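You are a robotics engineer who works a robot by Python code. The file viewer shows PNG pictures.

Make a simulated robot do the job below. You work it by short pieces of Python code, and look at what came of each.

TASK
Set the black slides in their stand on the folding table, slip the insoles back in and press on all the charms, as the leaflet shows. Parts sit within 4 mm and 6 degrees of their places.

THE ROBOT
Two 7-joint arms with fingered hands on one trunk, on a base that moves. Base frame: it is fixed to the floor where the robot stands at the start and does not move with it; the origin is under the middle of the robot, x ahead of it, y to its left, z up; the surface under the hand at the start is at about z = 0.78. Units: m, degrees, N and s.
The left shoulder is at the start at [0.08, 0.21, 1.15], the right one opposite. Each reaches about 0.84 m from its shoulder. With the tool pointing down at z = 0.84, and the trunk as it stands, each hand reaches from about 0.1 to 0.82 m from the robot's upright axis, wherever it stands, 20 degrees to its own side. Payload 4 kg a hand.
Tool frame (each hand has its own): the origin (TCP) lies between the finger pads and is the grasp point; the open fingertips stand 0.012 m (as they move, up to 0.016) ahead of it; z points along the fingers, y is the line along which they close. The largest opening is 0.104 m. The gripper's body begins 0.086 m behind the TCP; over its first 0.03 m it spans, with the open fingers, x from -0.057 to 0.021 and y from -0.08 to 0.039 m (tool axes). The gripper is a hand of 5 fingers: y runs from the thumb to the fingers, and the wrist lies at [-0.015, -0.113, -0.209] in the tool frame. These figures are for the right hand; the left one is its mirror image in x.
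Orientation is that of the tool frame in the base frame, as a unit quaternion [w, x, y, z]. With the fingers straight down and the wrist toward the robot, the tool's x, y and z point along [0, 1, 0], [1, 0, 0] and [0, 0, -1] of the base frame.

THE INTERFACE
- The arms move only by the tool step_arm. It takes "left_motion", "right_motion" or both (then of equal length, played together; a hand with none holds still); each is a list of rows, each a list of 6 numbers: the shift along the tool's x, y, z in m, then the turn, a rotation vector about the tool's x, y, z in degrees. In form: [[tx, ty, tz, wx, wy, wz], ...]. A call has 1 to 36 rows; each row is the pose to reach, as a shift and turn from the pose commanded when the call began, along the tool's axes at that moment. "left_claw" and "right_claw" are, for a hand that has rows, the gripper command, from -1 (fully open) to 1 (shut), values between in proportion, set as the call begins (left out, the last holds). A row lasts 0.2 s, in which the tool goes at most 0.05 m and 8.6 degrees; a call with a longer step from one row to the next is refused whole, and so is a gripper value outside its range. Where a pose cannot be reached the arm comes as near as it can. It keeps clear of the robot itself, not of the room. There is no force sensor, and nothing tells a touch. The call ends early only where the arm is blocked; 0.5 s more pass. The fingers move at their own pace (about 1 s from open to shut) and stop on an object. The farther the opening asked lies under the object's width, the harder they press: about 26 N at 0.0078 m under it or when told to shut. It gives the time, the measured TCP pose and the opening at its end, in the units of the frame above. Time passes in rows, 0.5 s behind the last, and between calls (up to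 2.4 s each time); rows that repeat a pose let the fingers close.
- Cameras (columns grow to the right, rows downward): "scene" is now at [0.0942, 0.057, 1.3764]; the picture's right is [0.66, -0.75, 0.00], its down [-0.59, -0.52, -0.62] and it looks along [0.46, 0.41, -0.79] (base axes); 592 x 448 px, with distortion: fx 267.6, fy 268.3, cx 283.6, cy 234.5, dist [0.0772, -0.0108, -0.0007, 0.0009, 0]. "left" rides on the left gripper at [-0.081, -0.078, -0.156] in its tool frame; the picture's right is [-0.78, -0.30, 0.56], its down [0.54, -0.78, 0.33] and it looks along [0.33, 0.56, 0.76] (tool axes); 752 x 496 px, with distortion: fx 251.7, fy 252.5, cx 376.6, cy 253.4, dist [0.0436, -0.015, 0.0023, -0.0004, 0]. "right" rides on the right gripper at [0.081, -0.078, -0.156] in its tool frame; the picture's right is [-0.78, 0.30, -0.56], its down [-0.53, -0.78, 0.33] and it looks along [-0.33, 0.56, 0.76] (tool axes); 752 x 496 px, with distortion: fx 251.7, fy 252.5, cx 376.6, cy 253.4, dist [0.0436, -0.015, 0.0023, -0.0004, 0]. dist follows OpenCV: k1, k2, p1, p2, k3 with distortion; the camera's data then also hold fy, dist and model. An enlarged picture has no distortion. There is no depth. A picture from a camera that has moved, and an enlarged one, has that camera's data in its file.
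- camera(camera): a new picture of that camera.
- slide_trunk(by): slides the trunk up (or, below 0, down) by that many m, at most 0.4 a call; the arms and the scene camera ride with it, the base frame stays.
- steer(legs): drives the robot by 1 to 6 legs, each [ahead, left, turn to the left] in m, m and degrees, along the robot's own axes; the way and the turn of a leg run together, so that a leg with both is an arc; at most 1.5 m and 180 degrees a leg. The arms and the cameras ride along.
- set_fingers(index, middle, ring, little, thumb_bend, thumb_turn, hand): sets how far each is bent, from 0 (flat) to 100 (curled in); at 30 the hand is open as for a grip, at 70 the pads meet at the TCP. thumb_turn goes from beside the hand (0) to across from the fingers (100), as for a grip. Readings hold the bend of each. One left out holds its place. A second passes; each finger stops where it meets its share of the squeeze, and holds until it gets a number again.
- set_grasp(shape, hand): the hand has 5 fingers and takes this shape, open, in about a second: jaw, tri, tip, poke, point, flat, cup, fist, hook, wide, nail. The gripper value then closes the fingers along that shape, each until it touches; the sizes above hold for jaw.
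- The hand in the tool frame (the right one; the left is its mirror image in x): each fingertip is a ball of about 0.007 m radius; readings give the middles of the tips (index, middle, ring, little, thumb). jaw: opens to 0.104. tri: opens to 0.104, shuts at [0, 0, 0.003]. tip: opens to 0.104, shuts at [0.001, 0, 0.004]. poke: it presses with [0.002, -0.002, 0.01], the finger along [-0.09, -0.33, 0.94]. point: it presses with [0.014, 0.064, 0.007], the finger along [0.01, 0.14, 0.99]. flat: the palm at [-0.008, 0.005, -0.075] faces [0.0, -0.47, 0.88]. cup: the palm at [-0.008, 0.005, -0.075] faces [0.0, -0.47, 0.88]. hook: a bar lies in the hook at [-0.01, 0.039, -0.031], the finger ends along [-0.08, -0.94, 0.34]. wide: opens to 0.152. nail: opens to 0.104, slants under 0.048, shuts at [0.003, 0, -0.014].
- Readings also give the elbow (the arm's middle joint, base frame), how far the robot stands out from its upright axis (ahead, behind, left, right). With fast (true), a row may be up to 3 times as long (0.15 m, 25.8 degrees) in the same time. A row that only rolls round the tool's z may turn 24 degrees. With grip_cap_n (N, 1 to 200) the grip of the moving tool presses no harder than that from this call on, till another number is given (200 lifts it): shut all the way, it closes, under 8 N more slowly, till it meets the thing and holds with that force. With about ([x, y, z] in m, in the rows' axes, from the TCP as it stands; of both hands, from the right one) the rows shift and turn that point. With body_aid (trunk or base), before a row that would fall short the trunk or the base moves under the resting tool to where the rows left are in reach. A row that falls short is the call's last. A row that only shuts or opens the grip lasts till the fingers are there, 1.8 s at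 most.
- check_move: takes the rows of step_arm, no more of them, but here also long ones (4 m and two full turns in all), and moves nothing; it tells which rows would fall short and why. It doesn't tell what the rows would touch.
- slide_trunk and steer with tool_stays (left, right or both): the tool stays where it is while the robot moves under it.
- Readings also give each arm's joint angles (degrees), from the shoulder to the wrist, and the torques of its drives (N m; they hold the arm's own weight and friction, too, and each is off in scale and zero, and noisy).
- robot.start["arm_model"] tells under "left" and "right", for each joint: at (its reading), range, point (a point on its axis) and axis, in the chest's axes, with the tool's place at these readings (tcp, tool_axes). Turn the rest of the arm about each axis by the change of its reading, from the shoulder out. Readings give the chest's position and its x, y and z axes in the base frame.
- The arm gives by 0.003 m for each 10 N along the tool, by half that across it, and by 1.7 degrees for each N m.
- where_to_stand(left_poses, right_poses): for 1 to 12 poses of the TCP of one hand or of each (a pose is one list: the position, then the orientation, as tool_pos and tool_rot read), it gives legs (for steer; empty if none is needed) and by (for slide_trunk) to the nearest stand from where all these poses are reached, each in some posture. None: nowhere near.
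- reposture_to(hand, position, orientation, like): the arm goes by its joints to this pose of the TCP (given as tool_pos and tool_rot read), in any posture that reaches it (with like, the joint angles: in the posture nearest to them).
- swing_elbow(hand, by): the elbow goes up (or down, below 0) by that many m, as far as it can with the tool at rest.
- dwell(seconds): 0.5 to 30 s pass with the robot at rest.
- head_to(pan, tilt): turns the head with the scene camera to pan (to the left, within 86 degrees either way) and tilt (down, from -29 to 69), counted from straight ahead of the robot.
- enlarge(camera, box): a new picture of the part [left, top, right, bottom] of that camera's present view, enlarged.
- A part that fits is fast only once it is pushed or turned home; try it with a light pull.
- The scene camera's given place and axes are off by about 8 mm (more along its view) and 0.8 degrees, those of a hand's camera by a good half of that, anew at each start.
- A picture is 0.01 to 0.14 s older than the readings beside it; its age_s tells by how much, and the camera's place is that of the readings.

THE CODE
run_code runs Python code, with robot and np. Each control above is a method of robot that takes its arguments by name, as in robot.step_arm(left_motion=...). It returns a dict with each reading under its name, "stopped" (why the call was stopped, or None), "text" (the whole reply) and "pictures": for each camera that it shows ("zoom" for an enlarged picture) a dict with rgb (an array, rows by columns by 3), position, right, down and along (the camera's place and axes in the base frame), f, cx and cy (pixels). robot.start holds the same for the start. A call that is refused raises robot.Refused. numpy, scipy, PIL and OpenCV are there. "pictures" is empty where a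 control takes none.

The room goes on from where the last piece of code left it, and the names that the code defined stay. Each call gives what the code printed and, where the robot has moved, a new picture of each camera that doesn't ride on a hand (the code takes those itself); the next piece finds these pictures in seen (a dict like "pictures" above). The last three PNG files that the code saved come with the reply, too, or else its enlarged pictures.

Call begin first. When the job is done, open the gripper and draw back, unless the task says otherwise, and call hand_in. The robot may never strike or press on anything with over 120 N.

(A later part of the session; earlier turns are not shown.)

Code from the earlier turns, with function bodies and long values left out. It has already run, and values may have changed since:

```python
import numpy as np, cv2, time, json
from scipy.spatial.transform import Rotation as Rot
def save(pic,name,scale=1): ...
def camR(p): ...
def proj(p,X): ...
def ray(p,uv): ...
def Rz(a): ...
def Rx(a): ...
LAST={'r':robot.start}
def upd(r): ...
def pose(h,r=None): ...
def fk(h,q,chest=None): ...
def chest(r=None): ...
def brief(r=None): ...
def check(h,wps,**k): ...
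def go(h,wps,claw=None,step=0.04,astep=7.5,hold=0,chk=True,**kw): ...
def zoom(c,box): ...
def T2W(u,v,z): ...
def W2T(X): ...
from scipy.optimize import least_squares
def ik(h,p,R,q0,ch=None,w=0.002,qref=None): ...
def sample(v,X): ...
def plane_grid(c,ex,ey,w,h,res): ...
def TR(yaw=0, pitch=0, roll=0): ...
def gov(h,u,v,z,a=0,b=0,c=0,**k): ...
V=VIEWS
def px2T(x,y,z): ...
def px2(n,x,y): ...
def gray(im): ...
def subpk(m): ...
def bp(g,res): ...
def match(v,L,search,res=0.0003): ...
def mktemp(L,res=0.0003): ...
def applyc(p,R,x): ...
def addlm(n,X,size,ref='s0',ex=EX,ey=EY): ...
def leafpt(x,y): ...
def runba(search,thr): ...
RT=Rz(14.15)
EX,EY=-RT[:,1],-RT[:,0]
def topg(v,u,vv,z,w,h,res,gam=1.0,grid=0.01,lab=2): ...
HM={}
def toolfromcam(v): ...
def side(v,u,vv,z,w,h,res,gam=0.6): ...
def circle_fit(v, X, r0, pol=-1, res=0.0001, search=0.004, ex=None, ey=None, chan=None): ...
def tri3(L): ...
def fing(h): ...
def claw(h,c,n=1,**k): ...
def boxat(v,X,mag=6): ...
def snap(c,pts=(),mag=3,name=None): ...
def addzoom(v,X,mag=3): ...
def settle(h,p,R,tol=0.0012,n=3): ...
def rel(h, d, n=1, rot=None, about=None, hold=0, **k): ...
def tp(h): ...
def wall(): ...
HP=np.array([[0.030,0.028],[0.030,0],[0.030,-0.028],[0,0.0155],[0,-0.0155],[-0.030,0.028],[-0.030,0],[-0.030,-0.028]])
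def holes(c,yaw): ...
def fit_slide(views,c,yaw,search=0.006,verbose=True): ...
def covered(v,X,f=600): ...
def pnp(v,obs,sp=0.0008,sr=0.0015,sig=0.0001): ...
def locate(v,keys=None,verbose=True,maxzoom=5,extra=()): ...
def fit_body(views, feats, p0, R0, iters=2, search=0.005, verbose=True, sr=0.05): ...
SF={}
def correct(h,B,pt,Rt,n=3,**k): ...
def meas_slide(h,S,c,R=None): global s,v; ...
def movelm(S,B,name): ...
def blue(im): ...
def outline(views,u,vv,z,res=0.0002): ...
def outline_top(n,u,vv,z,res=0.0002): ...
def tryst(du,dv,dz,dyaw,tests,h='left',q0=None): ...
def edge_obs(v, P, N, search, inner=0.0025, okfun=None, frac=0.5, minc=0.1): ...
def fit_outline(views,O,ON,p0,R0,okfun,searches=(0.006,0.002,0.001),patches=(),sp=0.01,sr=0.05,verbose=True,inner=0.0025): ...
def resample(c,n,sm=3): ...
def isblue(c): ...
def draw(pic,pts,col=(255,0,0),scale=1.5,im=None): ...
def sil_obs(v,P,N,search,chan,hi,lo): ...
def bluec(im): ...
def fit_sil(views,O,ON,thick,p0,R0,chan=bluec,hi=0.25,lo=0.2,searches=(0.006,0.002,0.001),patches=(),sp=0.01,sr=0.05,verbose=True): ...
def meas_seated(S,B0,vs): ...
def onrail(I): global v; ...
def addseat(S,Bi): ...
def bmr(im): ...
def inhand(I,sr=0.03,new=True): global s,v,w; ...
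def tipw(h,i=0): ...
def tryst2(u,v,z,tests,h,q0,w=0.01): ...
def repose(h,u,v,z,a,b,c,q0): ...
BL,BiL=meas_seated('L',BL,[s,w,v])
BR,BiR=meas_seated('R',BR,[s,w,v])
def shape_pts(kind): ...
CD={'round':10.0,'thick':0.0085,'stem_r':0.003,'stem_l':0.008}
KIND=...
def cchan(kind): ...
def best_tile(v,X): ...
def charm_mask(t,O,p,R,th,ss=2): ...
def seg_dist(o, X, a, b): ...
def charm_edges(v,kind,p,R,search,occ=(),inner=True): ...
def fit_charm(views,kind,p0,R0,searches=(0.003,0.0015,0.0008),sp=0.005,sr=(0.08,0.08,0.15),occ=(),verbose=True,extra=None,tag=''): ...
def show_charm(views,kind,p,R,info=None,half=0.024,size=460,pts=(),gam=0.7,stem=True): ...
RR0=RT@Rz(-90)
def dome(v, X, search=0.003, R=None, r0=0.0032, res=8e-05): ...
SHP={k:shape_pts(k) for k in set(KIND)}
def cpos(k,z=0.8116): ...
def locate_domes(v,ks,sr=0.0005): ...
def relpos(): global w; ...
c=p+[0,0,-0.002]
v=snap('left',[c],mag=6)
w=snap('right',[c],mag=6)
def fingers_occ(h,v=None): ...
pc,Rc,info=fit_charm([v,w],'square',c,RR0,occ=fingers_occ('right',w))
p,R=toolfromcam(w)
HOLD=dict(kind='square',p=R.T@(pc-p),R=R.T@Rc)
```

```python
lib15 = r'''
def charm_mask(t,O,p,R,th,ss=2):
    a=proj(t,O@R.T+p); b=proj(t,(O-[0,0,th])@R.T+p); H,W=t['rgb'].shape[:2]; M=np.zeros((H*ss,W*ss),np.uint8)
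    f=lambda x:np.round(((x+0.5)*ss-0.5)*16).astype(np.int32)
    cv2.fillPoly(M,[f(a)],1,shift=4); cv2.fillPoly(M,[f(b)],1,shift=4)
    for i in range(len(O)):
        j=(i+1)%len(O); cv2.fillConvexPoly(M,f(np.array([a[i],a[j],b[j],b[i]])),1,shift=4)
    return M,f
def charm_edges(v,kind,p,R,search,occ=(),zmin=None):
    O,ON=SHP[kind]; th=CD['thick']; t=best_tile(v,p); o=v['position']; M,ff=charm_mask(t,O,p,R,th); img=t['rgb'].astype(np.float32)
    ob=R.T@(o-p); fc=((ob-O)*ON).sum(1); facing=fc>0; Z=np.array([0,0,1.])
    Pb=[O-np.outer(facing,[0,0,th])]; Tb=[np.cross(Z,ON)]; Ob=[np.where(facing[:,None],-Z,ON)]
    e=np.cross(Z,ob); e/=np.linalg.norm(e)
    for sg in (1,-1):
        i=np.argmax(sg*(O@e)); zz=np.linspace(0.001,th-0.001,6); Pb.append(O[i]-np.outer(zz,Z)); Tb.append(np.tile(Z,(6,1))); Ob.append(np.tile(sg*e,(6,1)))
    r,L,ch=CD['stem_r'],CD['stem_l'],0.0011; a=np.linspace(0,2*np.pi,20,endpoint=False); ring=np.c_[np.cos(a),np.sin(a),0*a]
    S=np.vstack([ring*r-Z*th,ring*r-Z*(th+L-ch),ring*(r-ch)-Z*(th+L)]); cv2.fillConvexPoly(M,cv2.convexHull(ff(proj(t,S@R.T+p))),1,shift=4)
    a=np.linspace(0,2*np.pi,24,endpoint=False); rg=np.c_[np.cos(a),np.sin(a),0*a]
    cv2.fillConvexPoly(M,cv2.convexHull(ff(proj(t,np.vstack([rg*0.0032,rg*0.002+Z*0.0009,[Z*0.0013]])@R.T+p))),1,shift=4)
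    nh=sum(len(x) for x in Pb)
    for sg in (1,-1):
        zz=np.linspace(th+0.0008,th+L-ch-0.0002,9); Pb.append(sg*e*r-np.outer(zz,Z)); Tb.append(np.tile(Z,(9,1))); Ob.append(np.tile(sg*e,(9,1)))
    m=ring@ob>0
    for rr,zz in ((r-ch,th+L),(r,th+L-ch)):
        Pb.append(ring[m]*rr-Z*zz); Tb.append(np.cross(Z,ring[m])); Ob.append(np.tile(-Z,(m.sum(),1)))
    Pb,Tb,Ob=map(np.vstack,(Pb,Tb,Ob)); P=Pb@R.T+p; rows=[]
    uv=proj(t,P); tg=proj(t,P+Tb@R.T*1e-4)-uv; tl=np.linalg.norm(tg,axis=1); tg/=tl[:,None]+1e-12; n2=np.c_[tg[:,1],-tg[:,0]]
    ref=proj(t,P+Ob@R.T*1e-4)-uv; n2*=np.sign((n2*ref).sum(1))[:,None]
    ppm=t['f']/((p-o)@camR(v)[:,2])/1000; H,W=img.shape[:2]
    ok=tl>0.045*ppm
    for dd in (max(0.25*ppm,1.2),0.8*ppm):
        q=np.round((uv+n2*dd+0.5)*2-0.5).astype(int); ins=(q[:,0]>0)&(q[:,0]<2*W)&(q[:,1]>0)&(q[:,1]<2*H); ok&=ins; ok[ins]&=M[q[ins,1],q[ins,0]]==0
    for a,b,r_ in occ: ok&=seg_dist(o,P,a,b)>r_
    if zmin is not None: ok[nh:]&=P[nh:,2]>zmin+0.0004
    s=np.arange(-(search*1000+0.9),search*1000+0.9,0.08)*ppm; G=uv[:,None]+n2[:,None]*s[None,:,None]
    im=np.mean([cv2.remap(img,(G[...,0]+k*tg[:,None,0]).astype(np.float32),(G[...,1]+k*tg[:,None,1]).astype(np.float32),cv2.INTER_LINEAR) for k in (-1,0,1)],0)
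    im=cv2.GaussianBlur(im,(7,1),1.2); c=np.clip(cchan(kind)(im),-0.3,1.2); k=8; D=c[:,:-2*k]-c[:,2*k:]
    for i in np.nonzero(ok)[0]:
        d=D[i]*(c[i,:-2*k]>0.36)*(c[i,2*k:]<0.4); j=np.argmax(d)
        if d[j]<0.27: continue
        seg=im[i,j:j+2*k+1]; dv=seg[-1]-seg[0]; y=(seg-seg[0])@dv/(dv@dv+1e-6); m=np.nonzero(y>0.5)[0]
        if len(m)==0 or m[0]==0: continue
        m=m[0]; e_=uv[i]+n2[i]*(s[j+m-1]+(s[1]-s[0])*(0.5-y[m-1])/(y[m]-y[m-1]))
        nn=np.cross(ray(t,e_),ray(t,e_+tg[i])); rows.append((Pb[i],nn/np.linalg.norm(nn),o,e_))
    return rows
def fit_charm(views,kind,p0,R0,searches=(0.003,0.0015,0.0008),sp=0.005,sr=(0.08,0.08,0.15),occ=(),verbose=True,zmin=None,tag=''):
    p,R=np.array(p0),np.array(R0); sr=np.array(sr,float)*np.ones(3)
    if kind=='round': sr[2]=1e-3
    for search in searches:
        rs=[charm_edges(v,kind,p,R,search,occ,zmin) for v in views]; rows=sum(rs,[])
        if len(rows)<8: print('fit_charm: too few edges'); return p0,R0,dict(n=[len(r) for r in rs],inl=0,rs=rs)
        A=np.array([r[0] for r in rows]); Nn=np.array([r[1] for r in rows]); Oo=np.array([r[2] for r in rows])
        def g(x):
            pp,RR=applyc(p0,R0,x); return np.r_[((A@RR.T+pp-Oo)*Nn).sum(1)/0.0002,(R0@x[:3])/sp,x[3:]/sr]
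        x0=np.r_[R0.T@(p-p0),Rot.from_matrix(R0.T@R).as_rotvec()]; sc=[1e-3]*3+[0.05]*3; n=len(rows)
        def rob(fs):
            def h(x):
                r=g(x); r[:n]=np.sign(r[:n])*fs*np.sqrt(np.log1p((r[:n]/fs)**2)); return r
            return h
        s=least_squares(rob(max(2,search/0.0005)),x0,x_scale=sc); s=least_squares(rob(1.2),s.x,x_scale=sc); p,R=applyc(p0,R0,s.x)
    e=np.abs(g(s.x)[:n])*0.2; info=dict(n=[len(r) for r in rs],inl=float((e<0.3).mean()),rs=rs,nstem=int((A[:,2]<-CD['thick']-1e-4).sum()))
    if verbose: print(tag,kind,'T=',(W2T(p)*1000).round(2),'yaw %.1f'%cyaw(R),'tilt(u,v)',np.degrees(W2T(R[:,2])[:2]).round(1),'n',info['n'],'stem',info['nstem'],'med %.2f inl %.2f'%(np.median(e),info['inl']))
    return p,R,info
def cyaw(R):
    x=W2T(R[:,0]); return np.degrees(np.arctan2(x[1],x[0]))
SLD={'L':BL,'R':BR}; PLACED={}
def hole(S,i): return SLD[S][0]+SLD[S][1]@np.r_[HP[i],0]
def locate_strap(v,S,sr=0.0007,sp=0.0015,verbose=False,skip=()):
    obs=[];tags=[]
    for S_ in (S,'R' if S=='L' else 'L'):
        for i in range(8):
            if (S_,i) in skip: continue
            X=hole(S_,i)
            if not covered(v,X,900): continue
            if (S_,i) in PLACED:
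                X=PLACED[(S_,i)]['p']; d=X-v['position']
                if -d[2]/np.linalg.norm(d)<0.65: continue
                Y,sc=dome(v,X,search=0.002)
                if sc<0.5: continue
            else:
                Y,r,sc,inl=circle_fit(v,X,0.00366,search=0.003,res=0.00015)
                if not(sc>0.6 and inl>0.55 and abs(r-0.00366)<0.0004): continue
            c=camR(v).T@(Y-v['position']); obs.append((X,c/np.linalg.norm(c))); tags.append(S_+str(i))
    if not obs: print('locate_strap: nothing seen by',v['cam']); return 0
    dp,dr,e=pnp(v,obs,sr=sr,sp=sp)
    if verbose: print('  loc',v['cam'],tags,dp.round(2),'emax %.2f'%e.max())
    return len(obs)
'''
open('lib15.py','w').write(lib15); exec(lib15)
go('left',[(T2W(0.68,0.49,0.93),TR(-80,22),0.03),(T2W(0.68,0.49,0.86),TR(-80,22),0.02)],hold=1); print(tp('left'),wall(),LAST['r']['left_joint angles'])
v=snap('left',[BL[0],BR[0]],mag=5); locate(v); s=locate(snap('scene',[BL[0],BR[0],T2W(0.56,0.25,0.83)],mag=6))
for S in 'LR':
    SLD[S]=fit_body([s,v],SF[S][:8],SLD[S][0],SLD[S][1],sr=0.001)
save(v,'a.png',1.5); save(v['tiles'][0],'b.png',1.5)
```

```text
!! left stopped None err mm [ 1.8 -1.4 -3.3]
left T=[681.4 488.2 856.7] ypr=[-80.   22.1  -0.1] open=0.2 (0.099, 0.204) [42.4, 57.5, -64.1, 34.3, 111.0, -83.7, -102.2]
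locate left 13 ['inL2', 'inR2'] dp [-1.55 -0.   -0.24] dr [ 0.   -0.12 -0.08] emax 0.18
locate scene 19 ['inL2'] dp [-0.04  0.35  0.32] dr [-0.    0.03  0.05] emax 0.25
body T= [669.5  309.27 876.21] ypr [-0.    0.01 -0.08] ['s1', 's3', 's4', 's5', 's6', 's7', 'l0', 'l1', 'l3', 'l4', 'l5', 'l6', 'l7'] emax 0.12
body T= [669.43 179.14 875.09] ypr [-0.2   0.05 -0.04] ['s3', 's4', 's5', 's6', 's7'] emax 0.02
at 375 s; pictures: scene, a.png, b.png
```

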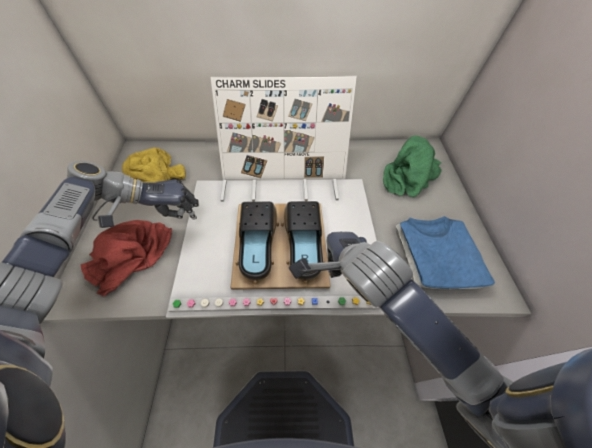

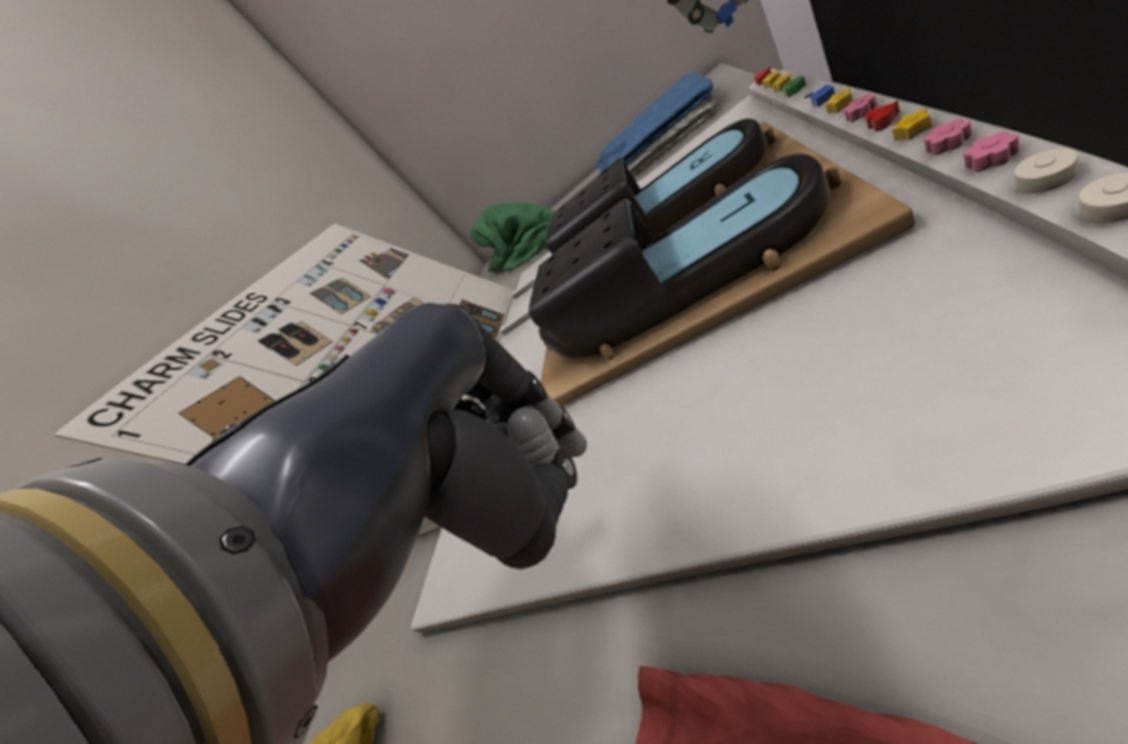

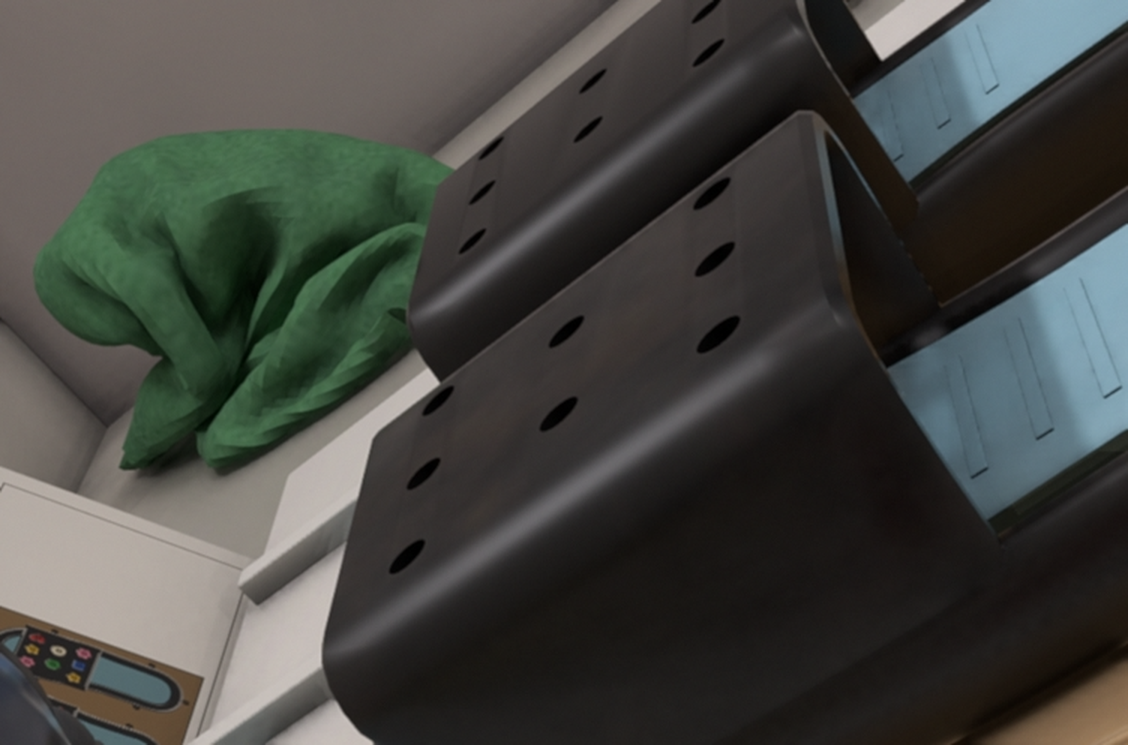

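```python
SLD['R']=(T2W(0.6687,0.17925,0.87645),RT@Rz(-0.17)); SLD['L']=(SLD['L'][0],RT)
lib16 = r'''
SYM={'square':90,'hex':60,'flower':60,'star':72,'heart':360,'round':0}
def fingers_occ(h,v=None):
    p,R=pose(h) if v is None else toolfromcam(v); F=np.array(LAST['r'][h+'_fingertips'])
    return [(p+R@F[0],p+R@(F[0]+[0,0.012,-0.016]),0.0075),(p+R@F[4],p+R@(F[4]+[0,-0.012,-0.016]),0.0075),(p+R@(F[4]+[0,-0.012,-0.016]),p+R@(F[4]+[0,-0.008,-0.04]),0.010)]
def tipz(): return np.array([0,0,-CD['thick']-CD['stem_l']])
def goalR(S,kind,R,near=None):
    y=cyaw(R) if near is None else near; y0=cyaw(SLD[S][1]); m=SYM[kind]
    return RT@Rz(y if m==0 else y0+m*np.round((y-y0)/m))
def look(S,i,name='a.png',verbose=True,search=0.003):
    global v,w
    X=hole(S,i); p,R=pose('right'); c=p+R@HOLD['p']
    v=snap('left',[(c+X)/2*0.6+0.4*SLD[S][0]],mag=6); w=snap('right',[(c+X)/2],mag=6); addzoom(w,SLD[S][0],4)
    if not covered(v,c,1200): addzoom(v,c,6)
    nv=locate_strap(v,S,verbose=verbose,skip=[(S,i)]); nw=locate_strap(w,S,verbose=verbose,skip=[(S,i)])
    p,R=toolfromcam(w)
    pc,Rc,info=fit_charm([v,w],HOLD['kind'],p+R@HOLD['p'],R@HOLD['R'],occ=fingers_occ('right',w),zmin=X[2],verbose=verbose,searches=(search,0.0015,0.0008),sp=0.002,sr=(0.06,0.06,0.1))
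    HOLD['p']=R.T@(pc-p); HOLD['R']=R.T@Rc; HOLD['pc']=pc; HOLD['Rc']=Rc; HOLD['info']=info
    tip=pc+Rc@tipz(); e=W2T(tip-X)*1000; Rg=goalR(S,HOLD['kind'],Rc); rv=W2T(Rot.from_matrix(Rg@Rc.T).as_rotvec(degrees=True))
    print('  stem tip - hole',e.round(2),'turn needed',rv.round(1),'inhand',(HOLD['p']*1000).round(1),'inl %.2f'%info['inl'],info['n'],info.get('nstem'),(nv,nw))
    a=np.linspace(0,2*np.pi,24,endpoint=False); ring=X+np.c_[np.cos(a),np.sin(a),0*a]*0.00366
    HOLD['im']=show_charm([v,w],HOLD['kind'],pc,Rc,info,half=0.022,size=520,pts=[ring])
    if name: save(HOLD['im'],name)
    return e,rv,tip
def carry(S,i,yaw,h=0.006):
    X=hole(S,i); Rg=goalR(S,HOLD['kind'],None,near=cyaw(TR(yaw)@HOLD['R'])); Rt=Rg@HOLD['R'].T
    pt=X+[0,0,h]-Rg@tipz()-Rt@HOLD['p']; p,R=pose('right'); up=pt.copy(); up[2]=0.925
    wps=[(np.r_[p[:2],0.925],R,0.03)] if p[2]<0.905 else []
    go('right',wps+[(up,Rt,0.03),(pt+[0,0,0.012],Rt,0.012)],hold=1)
    settle('right',pt+[0,0,0.012],Rt,n=1,tol=0.002); p,R=pose('right')
    rel('right',W2T(pt-p),n=3,hold=1); print(tp('right'),wall(),LAST['r']['right_joint angles'])
'''
open('lib16.py','w').write(lib16); exec(lib16)
carry('L',0,0)
e,rv,tip=look('L',0)
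```

```text
!! right stopped None err mm [-0.2 -1.9 -2.4]
right T=[702.4 339.  898.2] ypr=[-3.   3.1 -2.5] open=9.8 (0.099, 0.316) [-14.4, 56.1, -56.6, 58.2, 7.2, -78.9, 63.6]
  loc left ['L3', 'L4', 'L5', 'L6', 'L7'] [-1.7   0.56 -0.29] emax 0.05
  loc right ['L4', 'L6', 'R0'] [-0.8  -0.18  1.1 ] emax 0.12
 square T= [700.16 338.6  895.45] yaw -94.0 tilt(u,v) [ 1.2 -4.8] n [55, 45] stem 23 med 0.10 inl 0.87
  stem tip - hole [0.36 2.52 4.99] turn needed [-4.7 -1.3  3.9] inhand [-0.2 -0.9  3.6] inl 0.87 [55, 45] 23 (5, 3)
at 380 s; pictures: scene, a.png
```

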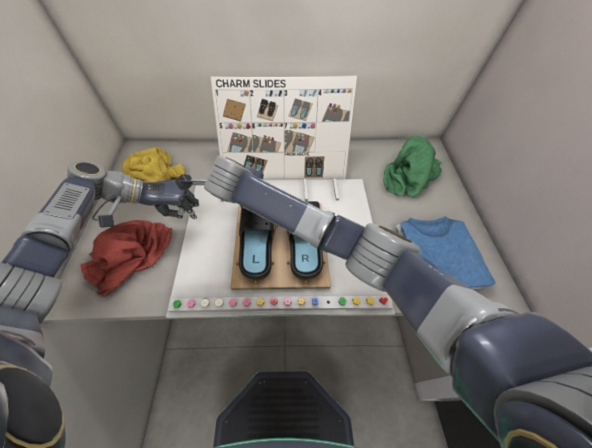

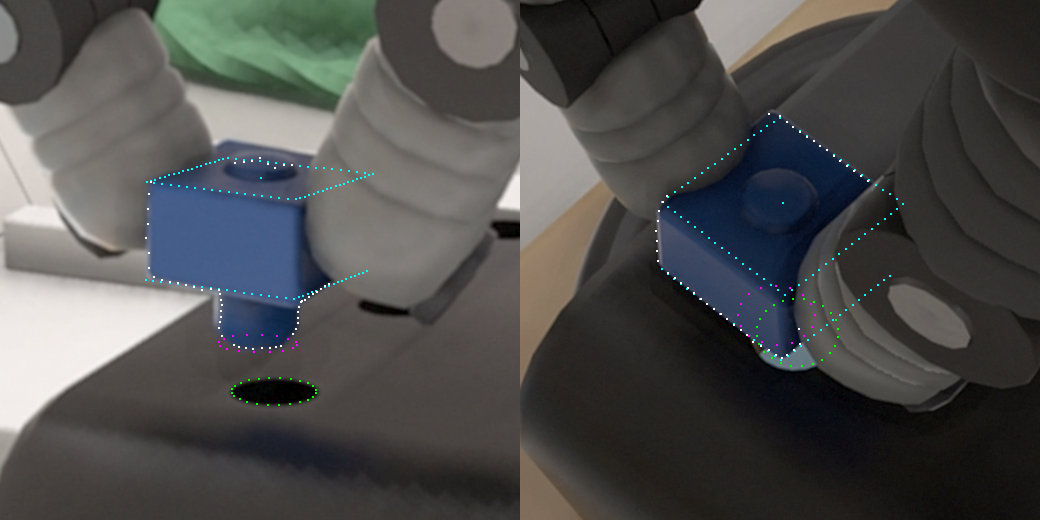

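```python
lib17 = r'''
from scipy.optimize import minimize
def model_edges(kind,p,R,o,occ=(),zmin=None):
    O,ON=SHP[kind]; th=CD['thick']; ob=R.T@(o-p); Z=np.array([0,0,1.]); facing=((ob-O)*ON).sum(1)>0; T=np.cross(Z,ON); Pb=[];Tb=[];Wt=[];Tag=[]
    def add(P,T_,w,tag): P=np.atleast_2d(P); Pb.append(P); Tb.append(np.broadcast_to(T_,P.shape)); Wt.append(np.full(len(P),w)); Tag.append(np.full(len(P),tag))
    bv=0.0 if kind=='heart' else 0.00012
    add(O-ON*bv-Z*bv,T,1.0,0); add(O[facing]-ON[facing]*bv-Z*(th-bv),T[facing],1.0,1)
    e=np.cross(Z,ob); e/=np.linalg.norm(e); zz=np.linspace(0.0008,th-0.0008,9)
    for sg in (1,-1): add(O[np.argmax(sg*(O@e))]-np.outer(zz,Z),Z,1.0,1)
    r,L,ch=CD['stem_r'],CD['stem_l'],0.0011; a=np.linspace(0,2*np.pi,28,endpoint=False); ring=np.c_[np.cos(a),np.sin(a),0*a]; m=ring@ob>0
    zz=np.linspace(th+0.0006,th+L-ch-0.0001,12)
    for sg in (1,-1): add(sg*e*r-np.outer(zz,Z),Z,1.0,2)
    el=ob[2]/np.linalg.norm(ob); m2=(ring@ob)/np.linalg.norm(ob[:2])>0.5
    if el<0.6: add(ring[m2]*(r-ch)-Z*(th+L),np.cross(Z,ring[m2]),0.7,2)
    md=m if el<0.65 else np.ones(len(ring),bool); add(ring[md]*0.0032,np.cross(Z,ring[md]),1.0,3)
    Pb,Tb,Wt,Tag=np.vstack(Pb),np.vstack(Tb),np.concatenate(Wt),np.concatenate(Tag); ok=np.ones(len(Pb),bool)
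    poly=(O[:,:2]*1e4).astype(np.float32); d=ob-Pb; d/=np.linalg.norm(d,axis=1)[:,None]
    for i in np.nonzero((Tag==1)|(Tag==2))[0]:
        for s in np.arange(0.0006,0.024,0.0008):
            q=Pb[i]+d[i]*s
            if q[2]>0: break
            if q[2]>-th-0.0003 and cv2.pointPolygonTest(poly,(float(q[0]*1e4),float(q[1]*1e4)),True)>(3.0 if Tag[i]==1 else -3.0): ok[i]=False; break
    P=Pb@R.T+p
    for a_,b_,r_ in occ: ok&=seg_dist(o,P,a_,b_)>r_
    if zmin is not None: ok&=(Tag!=2)|(P[:,2]>zmin+0.0004)
    Tw=Tb@R.T; dw=d@R.T; Wt=Wt*np.linalg.norm(np.cross(Tw,dw),axis=1)
    return Pb[ok],Tb[ok],Wt[ok],Tag[ok]
def bil(A,uv):
    x=np.clip(uv[:,0],0,A.shape[1]-1.001); y=np.clip(uv[:,1],0,A.shape[0]-1.001); i=x.astype(int); j=y.astype(int); a=(x-i)[:,None]; b=(y-j)[:,None]
    return A[j,i]*(1-a)*(1-b)+A[j,i+1]*a*(1-b)+A[j+1,i]*(1-a)*b+A[j+1,i+1]*a*b
def refine_charm(views,kind,p0,R0,occ=(),zmin=None,starts=None,sr=0.15,verbose=True,sigs=(0.35,0.16),Rprior=None):
    prep=[]; Rprior=R0 if Rprior is None else Rprior
    for v in views:
        t=best_tile(v,p0); Rc=camR(v); ppm=t['f']/((p0-v['position'])@Rc[:,2])/1000; im=(t['rgb'].astype(np.float32)/255)**0.55
        lum=im.mean(2,keepdims=True); im=np.concatenate([lum,1.2*(im-lum)],2); G=[]
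        for sg in sigs:
            b=cv2.GaussianBlur(im,(0,0),max(sg*ppm,0.9)); k=max(sg*ppm,0.9)*2.5
            G.append(np.concatenate([cv2.Sobel(b,cv2.CV_32F,1,0)/8*k,cv2.Sobel(b,cv2.CV_32F,0,1)/8*k],2))
        prep.append((t,Rc,np.array(v['position']),G))
    def score(p,R,E,lv,det=False):
        tot=0; out=[]
        for (t,Rc,o,G),(Pb,Tb,Wt,Tag) in zip(prep,E):
            c=(Pb@R.T+p-o)@Rc; tc=Tb@R.T@Rc; uv=c[:,:2]/c[:,2:]; tg=tc[:,:2]-uv*tc[:,2:]; tg/=np.linalg.norm(tg,axis=1)[:,None]+1e-9
            g=bil(G[lv],uv*t['f']+[t['cx'],t['cy']]); gn=np.linalg.norm(g[:,:4]*tg[:,1:]-g[:,4:]*tg[:,:1],axis=1); gt=np.linalg.norm(g[:,:4]*tg[:,:1]+g[:,4:]*tg[:,1:],axis=1)
            x=np.maximum(gn-0.7*gt,0); sc=x/(x+0.05); tot+=(Wt*sc).sum(); out.append(float((Wt*sc).sum()/(Wt.sum()+1e-9)))
        return out if det else tot
    piv=np.array([0,0,-0.004]); S=np.array([1e-3]*3+[0.1,0.1,0.1 if kind!='round' else 0])
    def ap(p,R,x): x=x*S; R2=R@Rot.from_rotvec(x[3:]).as_matrix(); return p+R@(x[:3]+piv)-R2@piv,R2
    def pen(R): return 0.5*np.sum((Rot.from_matrix(Rprior.T@R).as_rotvec()/sr)**2)
    res=[]
    for st in (starts if starts is not None else [(0,0),(0.8,0),(-0.8,0),(0,0.8),(0,-0.8)]):
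        p,R=ap(p0,R0,np.array([0,0,0,st[0],st[1],0.]))
        for lv in range(len(sigs)):
            E=[model_edges(kind,p,R,x[2],occ,zmin) for x in prep]
            def f(x): pp,RR=ap(p,R,x); return -score(pp,RR,E,lv)+pen(RR)
            s=minimize(f,np.zeros(6),method='L-BFGS-B',options=dict(eps=0.02,maxiter=40),bounds=[(-1.5,1.5)]*6); p,R=ap(p,R,s.x)
        res.append((p,R))
    E=[model_edges(kind,p0,R0,x[2],occ,zmin) for x in prep]
    sc=[score(p,R,E,len(sigs)-1)-pen(R) for p,R in res]; p,R=res[int(np.argmax(sc))]; det=score(p,R,E,len(sigs)-1,True)
    if verbose: print('  refined T=',(W2T(p)*1000).round(2),'yaw %.1f'%cyaw(R),'tilt(u,v)',np.degrees(W2T(R[:,2])[:2]).round(1),'scores',np.round(sc,1),np.round(det,2))
    return p,R,det
'''
open('lib17.py','w').write(lib17); exec(lib17)
t0=time.time()
pc,Rc,det=refine_charm([v,w],'square',HOLD['pc'],HOLD['Rc'],occ=fingers_occ('right',w),zmin=hole('L',0)[2]); print(time.time()-t0)
print(W2T(pc+Rc@tipz()-hole('L',0))*1000)
save(show_charm([v,w],'square',pc,Rc,None,half=0.016,size=650),'a.png')
for k,vs in ((10,['rc1','r5']),(9,['r5','l1']),(8,['rc1','l6']),(7,['r6','l1']),(12,['rc1','r5']),(3,['l6','r8'])):
    refine_charm([V[n] for n in vs],KIND[k],cpos(k)+[0.0004,-0.0003,0.0003],RR0@Rx(4),zmin=0.8035)
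```

```text
refined T= [699.81 339.55 896.22] yaw -93.0 tilt(u,v) [-1.2  1.1] scores [87.4 87.4 88.  87.  88.4] [0.53 0.48]
7.479182004928589
[0.6046 2.0052 5.7164]
  refined T= [450.06 160.92 812.4 ] yaw -89.8 tilt(u,v) [-0.6  0.8] scores [188.9 188.9 186.8 188.8 186.6] [0.74 0.64]
  refined T= [450.16 194.83 811.05] yaw -90.0 tilt(u,v) [-1.2 -0. ] scores [169.  169.  169.  169.1 169. ] [0.63 0.62]
  refined T= [450.19 228.89 811.02] yaw -90.1 tilt(u,v) [ 0.2 -1.4] scores [137.9 138.  137.8 137.6 138. ] [0.52 0.53]
  refined T= [450.35 262.73 811.1 ] yaw -90.1 tilt(u,v) [-0.1  1.4] scores [172.1 172.1 172.1 172.1 172.1] [0.63 0.67]
  refined T= [449.99  93.24 812.27] yaw -89.6 tilt(u,v) [-0.6 -0.4] scores [170.9 170.9 170.9 170.9 170.9] [0.62 0.62]
  refined T= [450.32 398.5  810.78] yaw -90.1 tilt(u,v) [-0.9 -0.4] scores [141.  141.  139.3 141.  141. ] [0.56 0.49]
at 380 s; pictures: a.png
```

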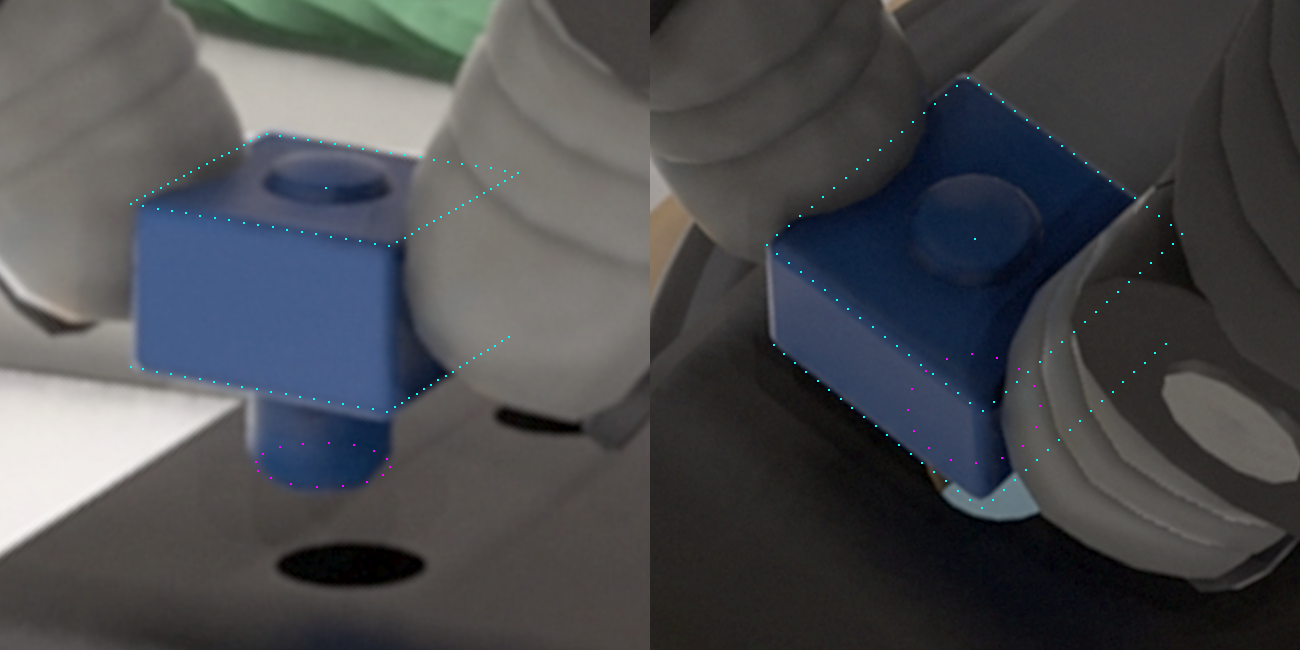

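```python
CD['stem_r']=0.0035; CD['stem_l']=0.0062; CD['thick']=0.0082
lib18 = r'''
def look(S,i,name='a.png',verbose=False,coarse=True,search=0.003,starts=None):
    global v,w
    X=hole(S,i); p,R=pose('right'); c=p+R@HOLD['p']
    v=snap('left',[(c+X)/2*0.6+0.4*SLD[S][0]],mag=6); w=snap('right',[(c+X)/2],mag=6); addzoom(w,SLD[S][0],4)
    if not covered(v,c,1200): addzoom(v,c,6)
    nv=locate_strap(v,S,verbose=verbose,skip=[(S,i)]); nw=locate_strap(w,S,verbose=verbose,skip=[(S,i)])
    p,R=toolfromcam(w); occ=fingers_occ('right',w); pc,Rc=p+R@HOLD['p'],R@HOLD['R']; Rp=Rc
    if coarse:
        pc,Rc,info=fit_charm([v,w],HOLD['kind'],pc,Rc,occ=occ,zmin=X[2],verbose=verbose,searches=(search,0.0015),sp=0.002,sr=(0.02,0.02,0.1))
    pc,Rc,det=refine_charm([v,w],HOLD['kind'],pc,Rc,occ=occ,zmin=X[2],verbose=verbose,Rprior=Rp,starts=starts if starts else (None if coarse else [(0,0),(0.4,0),(-0.4,0)]))
    HOLD['p']=R.T@(pc-p); HOLD['R']=R.T@Rc; HOLD['pc']=pc; HOLD['Rc']=Rc; HOLD['det']=det
    tip=pc+Rc@tipz(); e=W2T(tip-X)*1000; Rg=goalR(S,HOLD['kind'],Rc); rv=W2T(Rot.from_matrix(Rg@Rc.T).as_rotvec(degrees=True))
    print('  tip-hole',e.round(2),'head',(W2T(pc-X)*1000).round(2),'turn',rv.round(1),'inhand',(HOLD['p']*1000).round(1),'q',np.round(det,2),(nv,nw))
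    a=np.linspace(0,2*np.pi,24,endpoint=False); ring=X+np.c_[np.cos(a),np.sin(a),0*a]*0.00366
    HOLD['im']=show_charm([v,w],HOLD['kind'],pc,Rc,None,half=0.022,size=480,pts=[ring])
    if name: save(HOLD['im'],name)
    return e,rv,tip
def nudge(e,rv,tip,h,n=2):
    rv=np.where(np.abs(rv)>0.8,rv,0.); n=max(n,int(np.ceil(np.linalg.norm(rv)/3)))
    return rel('right',(np.array([0,0,h])-e)/1000,n=n,rot=rv,about=tip,hold=1)
'''
open('lib18.py','w').write(lib18); exec(lib18)
p,R=toolfromcam(w); HOLD['p']=R.T@(pc-p); HOLD['R']=R.T@Rc
tip=pc+Rc@tipz(); e=W2T(tip-hole('L',0))*1000; rv=W2T(Rot.from_matrix(goalR('L','square',Rc)@Rc.T).as_rotvec(degrees=True))
nudge(e,rv,tip,2.0); e,rv,tip=look('L',0,coarse=False)
if np.hypot(*e[:2])>0.4: nudge(e,rv*0,tip,1.2); e,rv,tip=look('L',0,'b.png',coarse=False)
```

```text
tip-hole [ 0.37 -0.51  2.19] head [-0.02 -0.57 16.59] turn [-0.2  1.5 -1.9] inhand [ 0.9 -1.4  2.1] q [0.52 0.49] (5, 1)
  tip-hole [0.18 0.62 1.06] head [ 0.57  0.7  15.46] turn [ 0.2 -1.5 -4.2] inhand [ 1.6 -0.2  1.9] q [0.53 0.5 ] (6, 1)
at 382 s; pictures: scene, a.png, b.png
```

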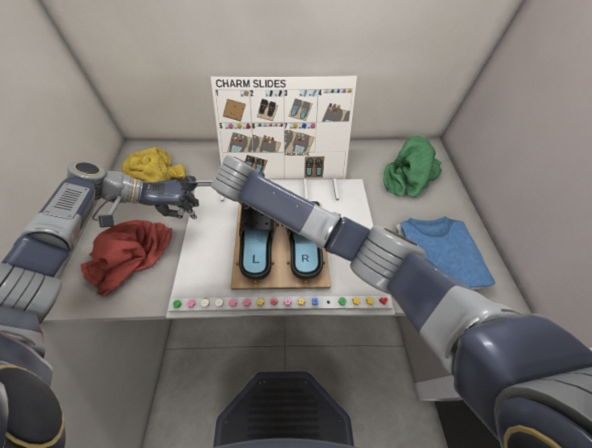

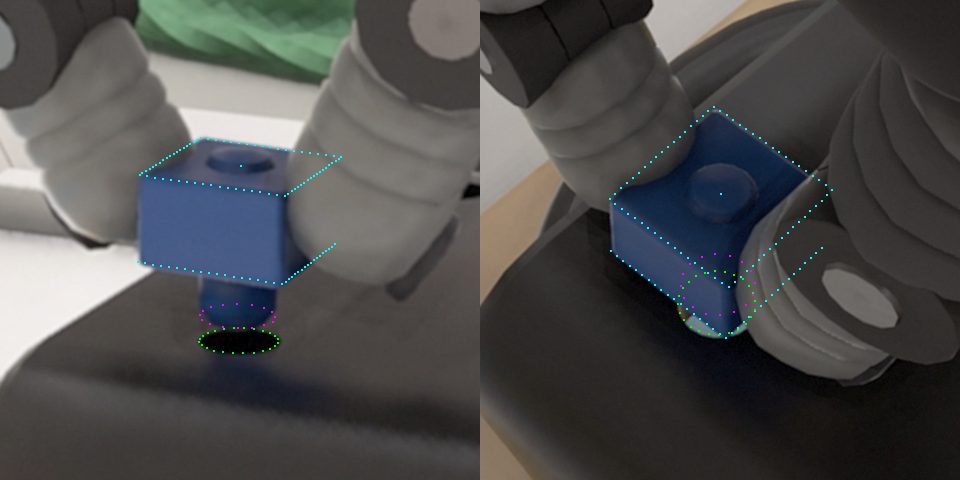

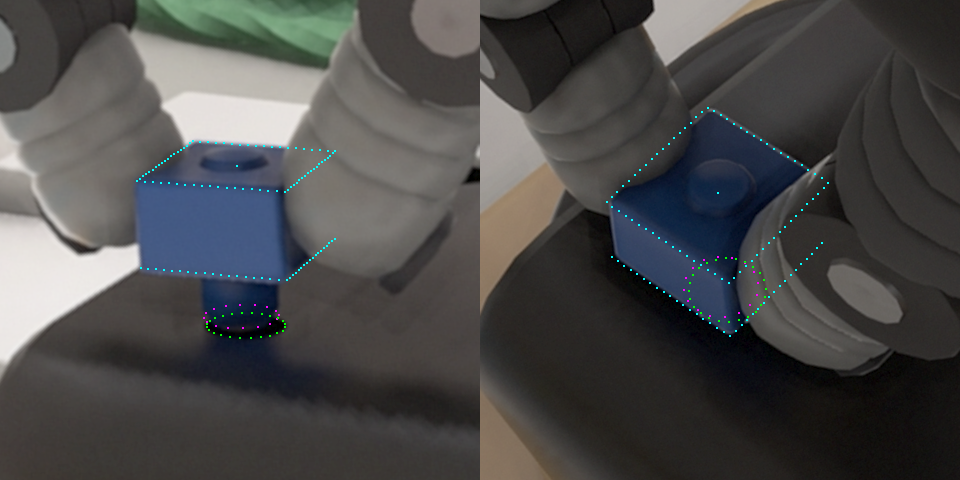

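```python
fing('right'); save(w['tiles'][1],'b.png',1.2); save(w,'c.png',1.2)
nudge(e,rv*[0,0.5,1],tip,-3.0,n=3); fing('right'); print(LAST['r']['right_joint torques'])
e,rv,tip=look('L',0,coarse=False,verbose=True)
```

```text
right tip 0.0095 [66.0, 100.0, 100.0, 100.0, 65.0, 100.0] [  2.   10.8   3.9  -8.1  -2.4 -58.8 -24.7  -4.1 -64.5 -36.6  -5.1 -71.3   1.1 -12.9   2.5]
right tip 0.0095 [66.0, 100.0, 100.0, 100.0, 65.0, 100.0] [  2.   10.8   3.9  -8.1  -2.4 -58.8 -24.7  -4.1 -64.5 -36.6  -5.1 -71.3   0.3 -12.8   4. ]
[-1.01, 12.88, 1.69, 2.47, -1.23, 0.45, -0.17]
  loc left ['L3', 'L4', 'L5', 'L6', 'L7', 'R0'] [-1.91  1.06 -0.29] emax 0.19
locate_strap: nothing seen by right
  refined T= [700.23 337.72 888.13] yaw -91.3 tilt(u,v) [ 3.3 -0.5] scores [80.1 80.1 80.2] [0.51 0.47]
  tip-hole [-0.09  0.57 -2.46] head [ 0.72  0.45 11.92] turn [-0.4 -3.3  1.2] inhand [ 1.7 -0.8  0.8] q [0.51 0.47] (6, 0)
at 383 s; pictures: scene, b.png, c.png, a.png
```

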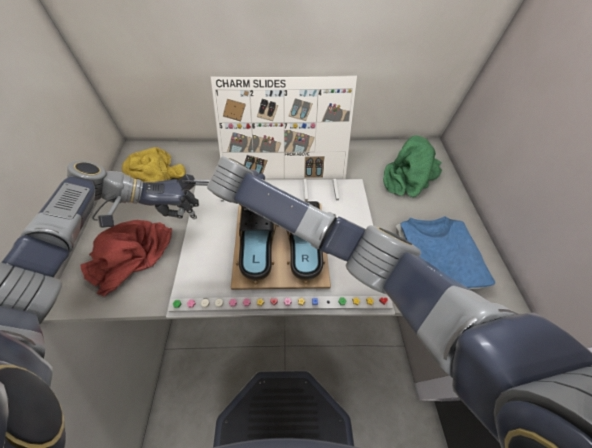

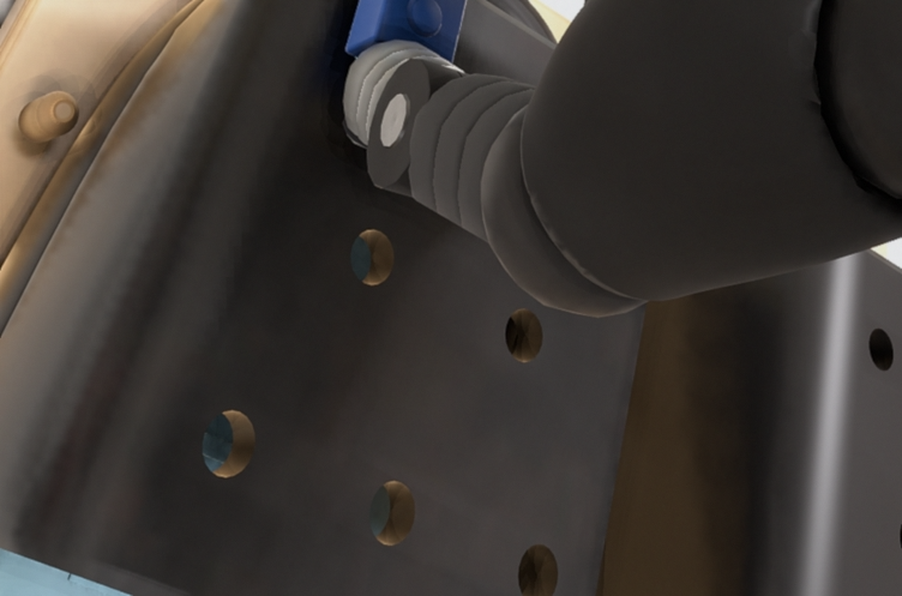

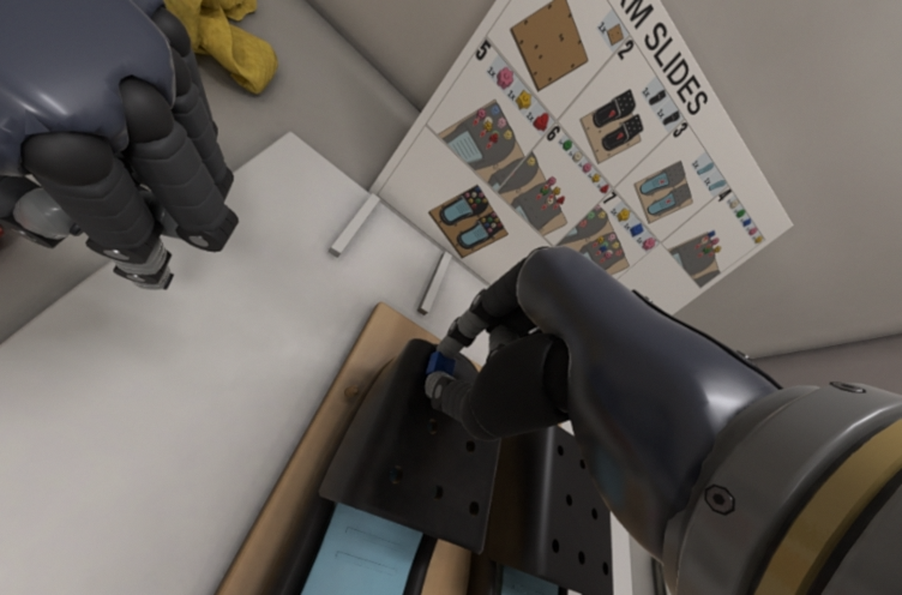

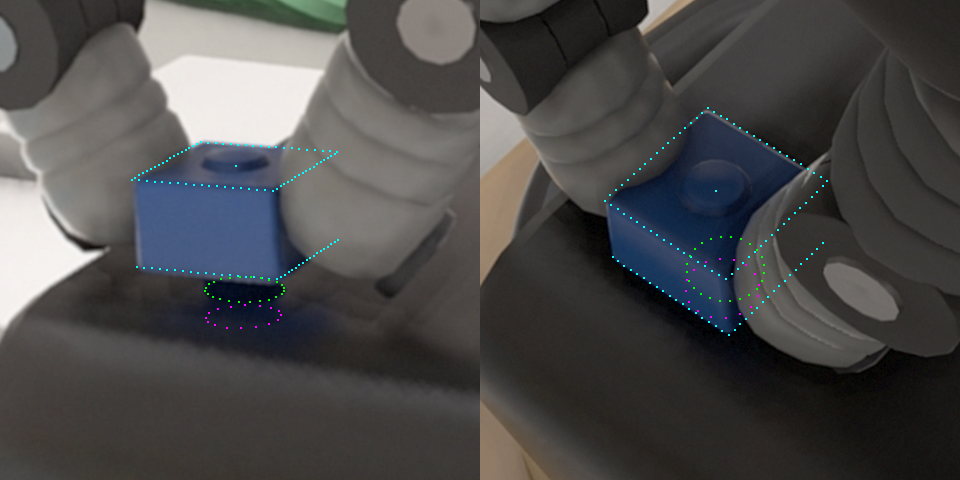

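```python
lib19 = r'''
def ring(v,X,r0,search=0.003,res=0.0001,g0=0.06):
    w_=2*(r0+search+0.0015); im=sample(v,plane_grid(X,EX,EY,w_,w_,res)).astype(np.float32); im=np.log(im+10); N=im.shape[0]; c0=(N-1)/2
    im=cv2.GaussianBlur(im,(0,0),0.00015/res); gx=cv2.Sobel(im,cv2.CV_32F,1,0)/8/res*4e-4; gy=cv2.Sobel(im,cv2.CV_32F,0,1)/8/res*4e-4
    xx_,yy_,xy_=(gx*gx).mean(2),(gy*gy).mean(2),(gx*gy).mean(2); mg=np.sqrt(xx_+yy_)+1e-9; sq=1/(mg*(mg+g0))
    k=int((r0+0.001)/res); yy,xx=np.mgrid[-k:k+1,-k:k+1]; rr=np.hypot(xx,yy)*res+1e-9; a=np.arctan2(yy,xx)
    wg=np.exp(-((rr-r0)/0.00015)**2); wg/=wg.sum(); f=lambda A,B:cv2.matchTemplate(A.astype(np.float32),B.astype(np.float32),cv2.TM_CCORR)
    m=f((xx_-yy_)*sq,wg*np.cos(2*a))+f(2*xy_*sq,wg*np.sin(2*a)); i,j,s=subpk(m)
    return X+(i+k-c0)*res*EX+(j+k-c0)*res*EY,s
def locate_strap(v,S,sr=0.0007,sp=0.0015,verbose=False,skip=()):
    obs=[];tags=[]
    for S_ in (S,'R' if S=='L' else 'L'):
        for i in range(8):
            if (S_,i) in skip: continue
            X=hole(S_,i)
            if not covered(v,X,900): continue
            d=X-v['position']; steep=-d[2]/np.linalg.norm(d)
            if (S_,i) in PLACED:
                X=PLACED[(S_,i)]['p']
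                if steep<0.65: continue
                Y,sc=dome(v,X,search=0.0025)
                if sc<0.55: continue
            elif steep>0.55:
                Y,sc=ring(v,X,0.00366)
                if sc<0.42: continue
            else:
                Y,r,sc,inl=circle_fit(v,X,0.00366,search=0.004,res=0.00015)
                if not(sc>0.6 and inl>0.55 and abs(r-0.00366)<0.0004): continue
            c=camR(v).T@(Y-v['position']); obs.append((X,c/np.linalg.norm(c))); tags.append(S_+str(i)+':%.2f'%sc)
    if not obs: print('locate_strap: nothing seen by',v['cam']); return 0
    dp,dr,e=pnp(v,obs,sr=sr,sp=sp)
    if verbose or e.max()>0.4: print('  loc',v['cam'],tags,dp.round(2),'e',e.round(2))
    return len(obs)
'''
open('lib19.py','w').write(lib19); exec(lib19)
locate_strap(w,'L',verbose=True,skip=[('L',0)])
for k in range(2):
    r=rel('right',[-0.0003,-0.0002,-0.002],n=2,hold=1); print(tp('right'),r['right_joint torques']); fing('right')
    e,rv,tip=look('L',0,'ab'[k]+'.png',coarse=False,verbose=False)
```

```text
loc right ['L3:0.57', 'L4:0.47', 'L5:0.49', 'L6:0.53'] [-0.39 -0.31  0.74] e [0.49 0.17 0.1  0.01]
right T=[701.  335.9 888.3] ypr=[-3.9  1.7 -1.7] open=9.6 [-1.01, 11.07, 1.06, 1.65, -0.77, 0.44, -0.2]
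right tip 0.0096 [66.0, 100.0, 100.0, 100.0, 65.0, 100.0] [  1.1  11.6   3.9  -8.1  -2.4 -58.8 -24.7  -4.1 -64.5 -36.6  -5.1 -71.3   0.3 -12.8   4. ]
  tip-hole [-0.55 -0.33 -4.07] head [ 0.64 -0.41 10.28] turn [-0.2 -4.8  4.3] inhand [ 1.9 -0.6 -0.1] q [0.47 0.45] (7, 3)
right T=[701.1 336.1 888.2] ypr=[-3.9  1.7 -1.7] open=9.5 [-1.06, 10.34, 1.0, 1.75, -0.47, 0.38, -0.24]
right tip 0.0095 [66.0, 100.0, 100.0, 100.0, 65.0, 100.0] [  1.1  11.6   3.9  -8.1  -2.4 -58.8 -24.7  -4.1 -64.5 -36.6  -5.1 -71.3   0.3 -12.7   2.3]
  tip-hole [-0.56 -0.38 -4.16] head [ 0.73 -0.4  10.18] turn [ 0.1 -5.2  4.6] inhand [ 1.7 -0.6 -0. ] q [0.5  0.43] (5, 3)
at 384 s; pictures: scene, a.png, b.png
```

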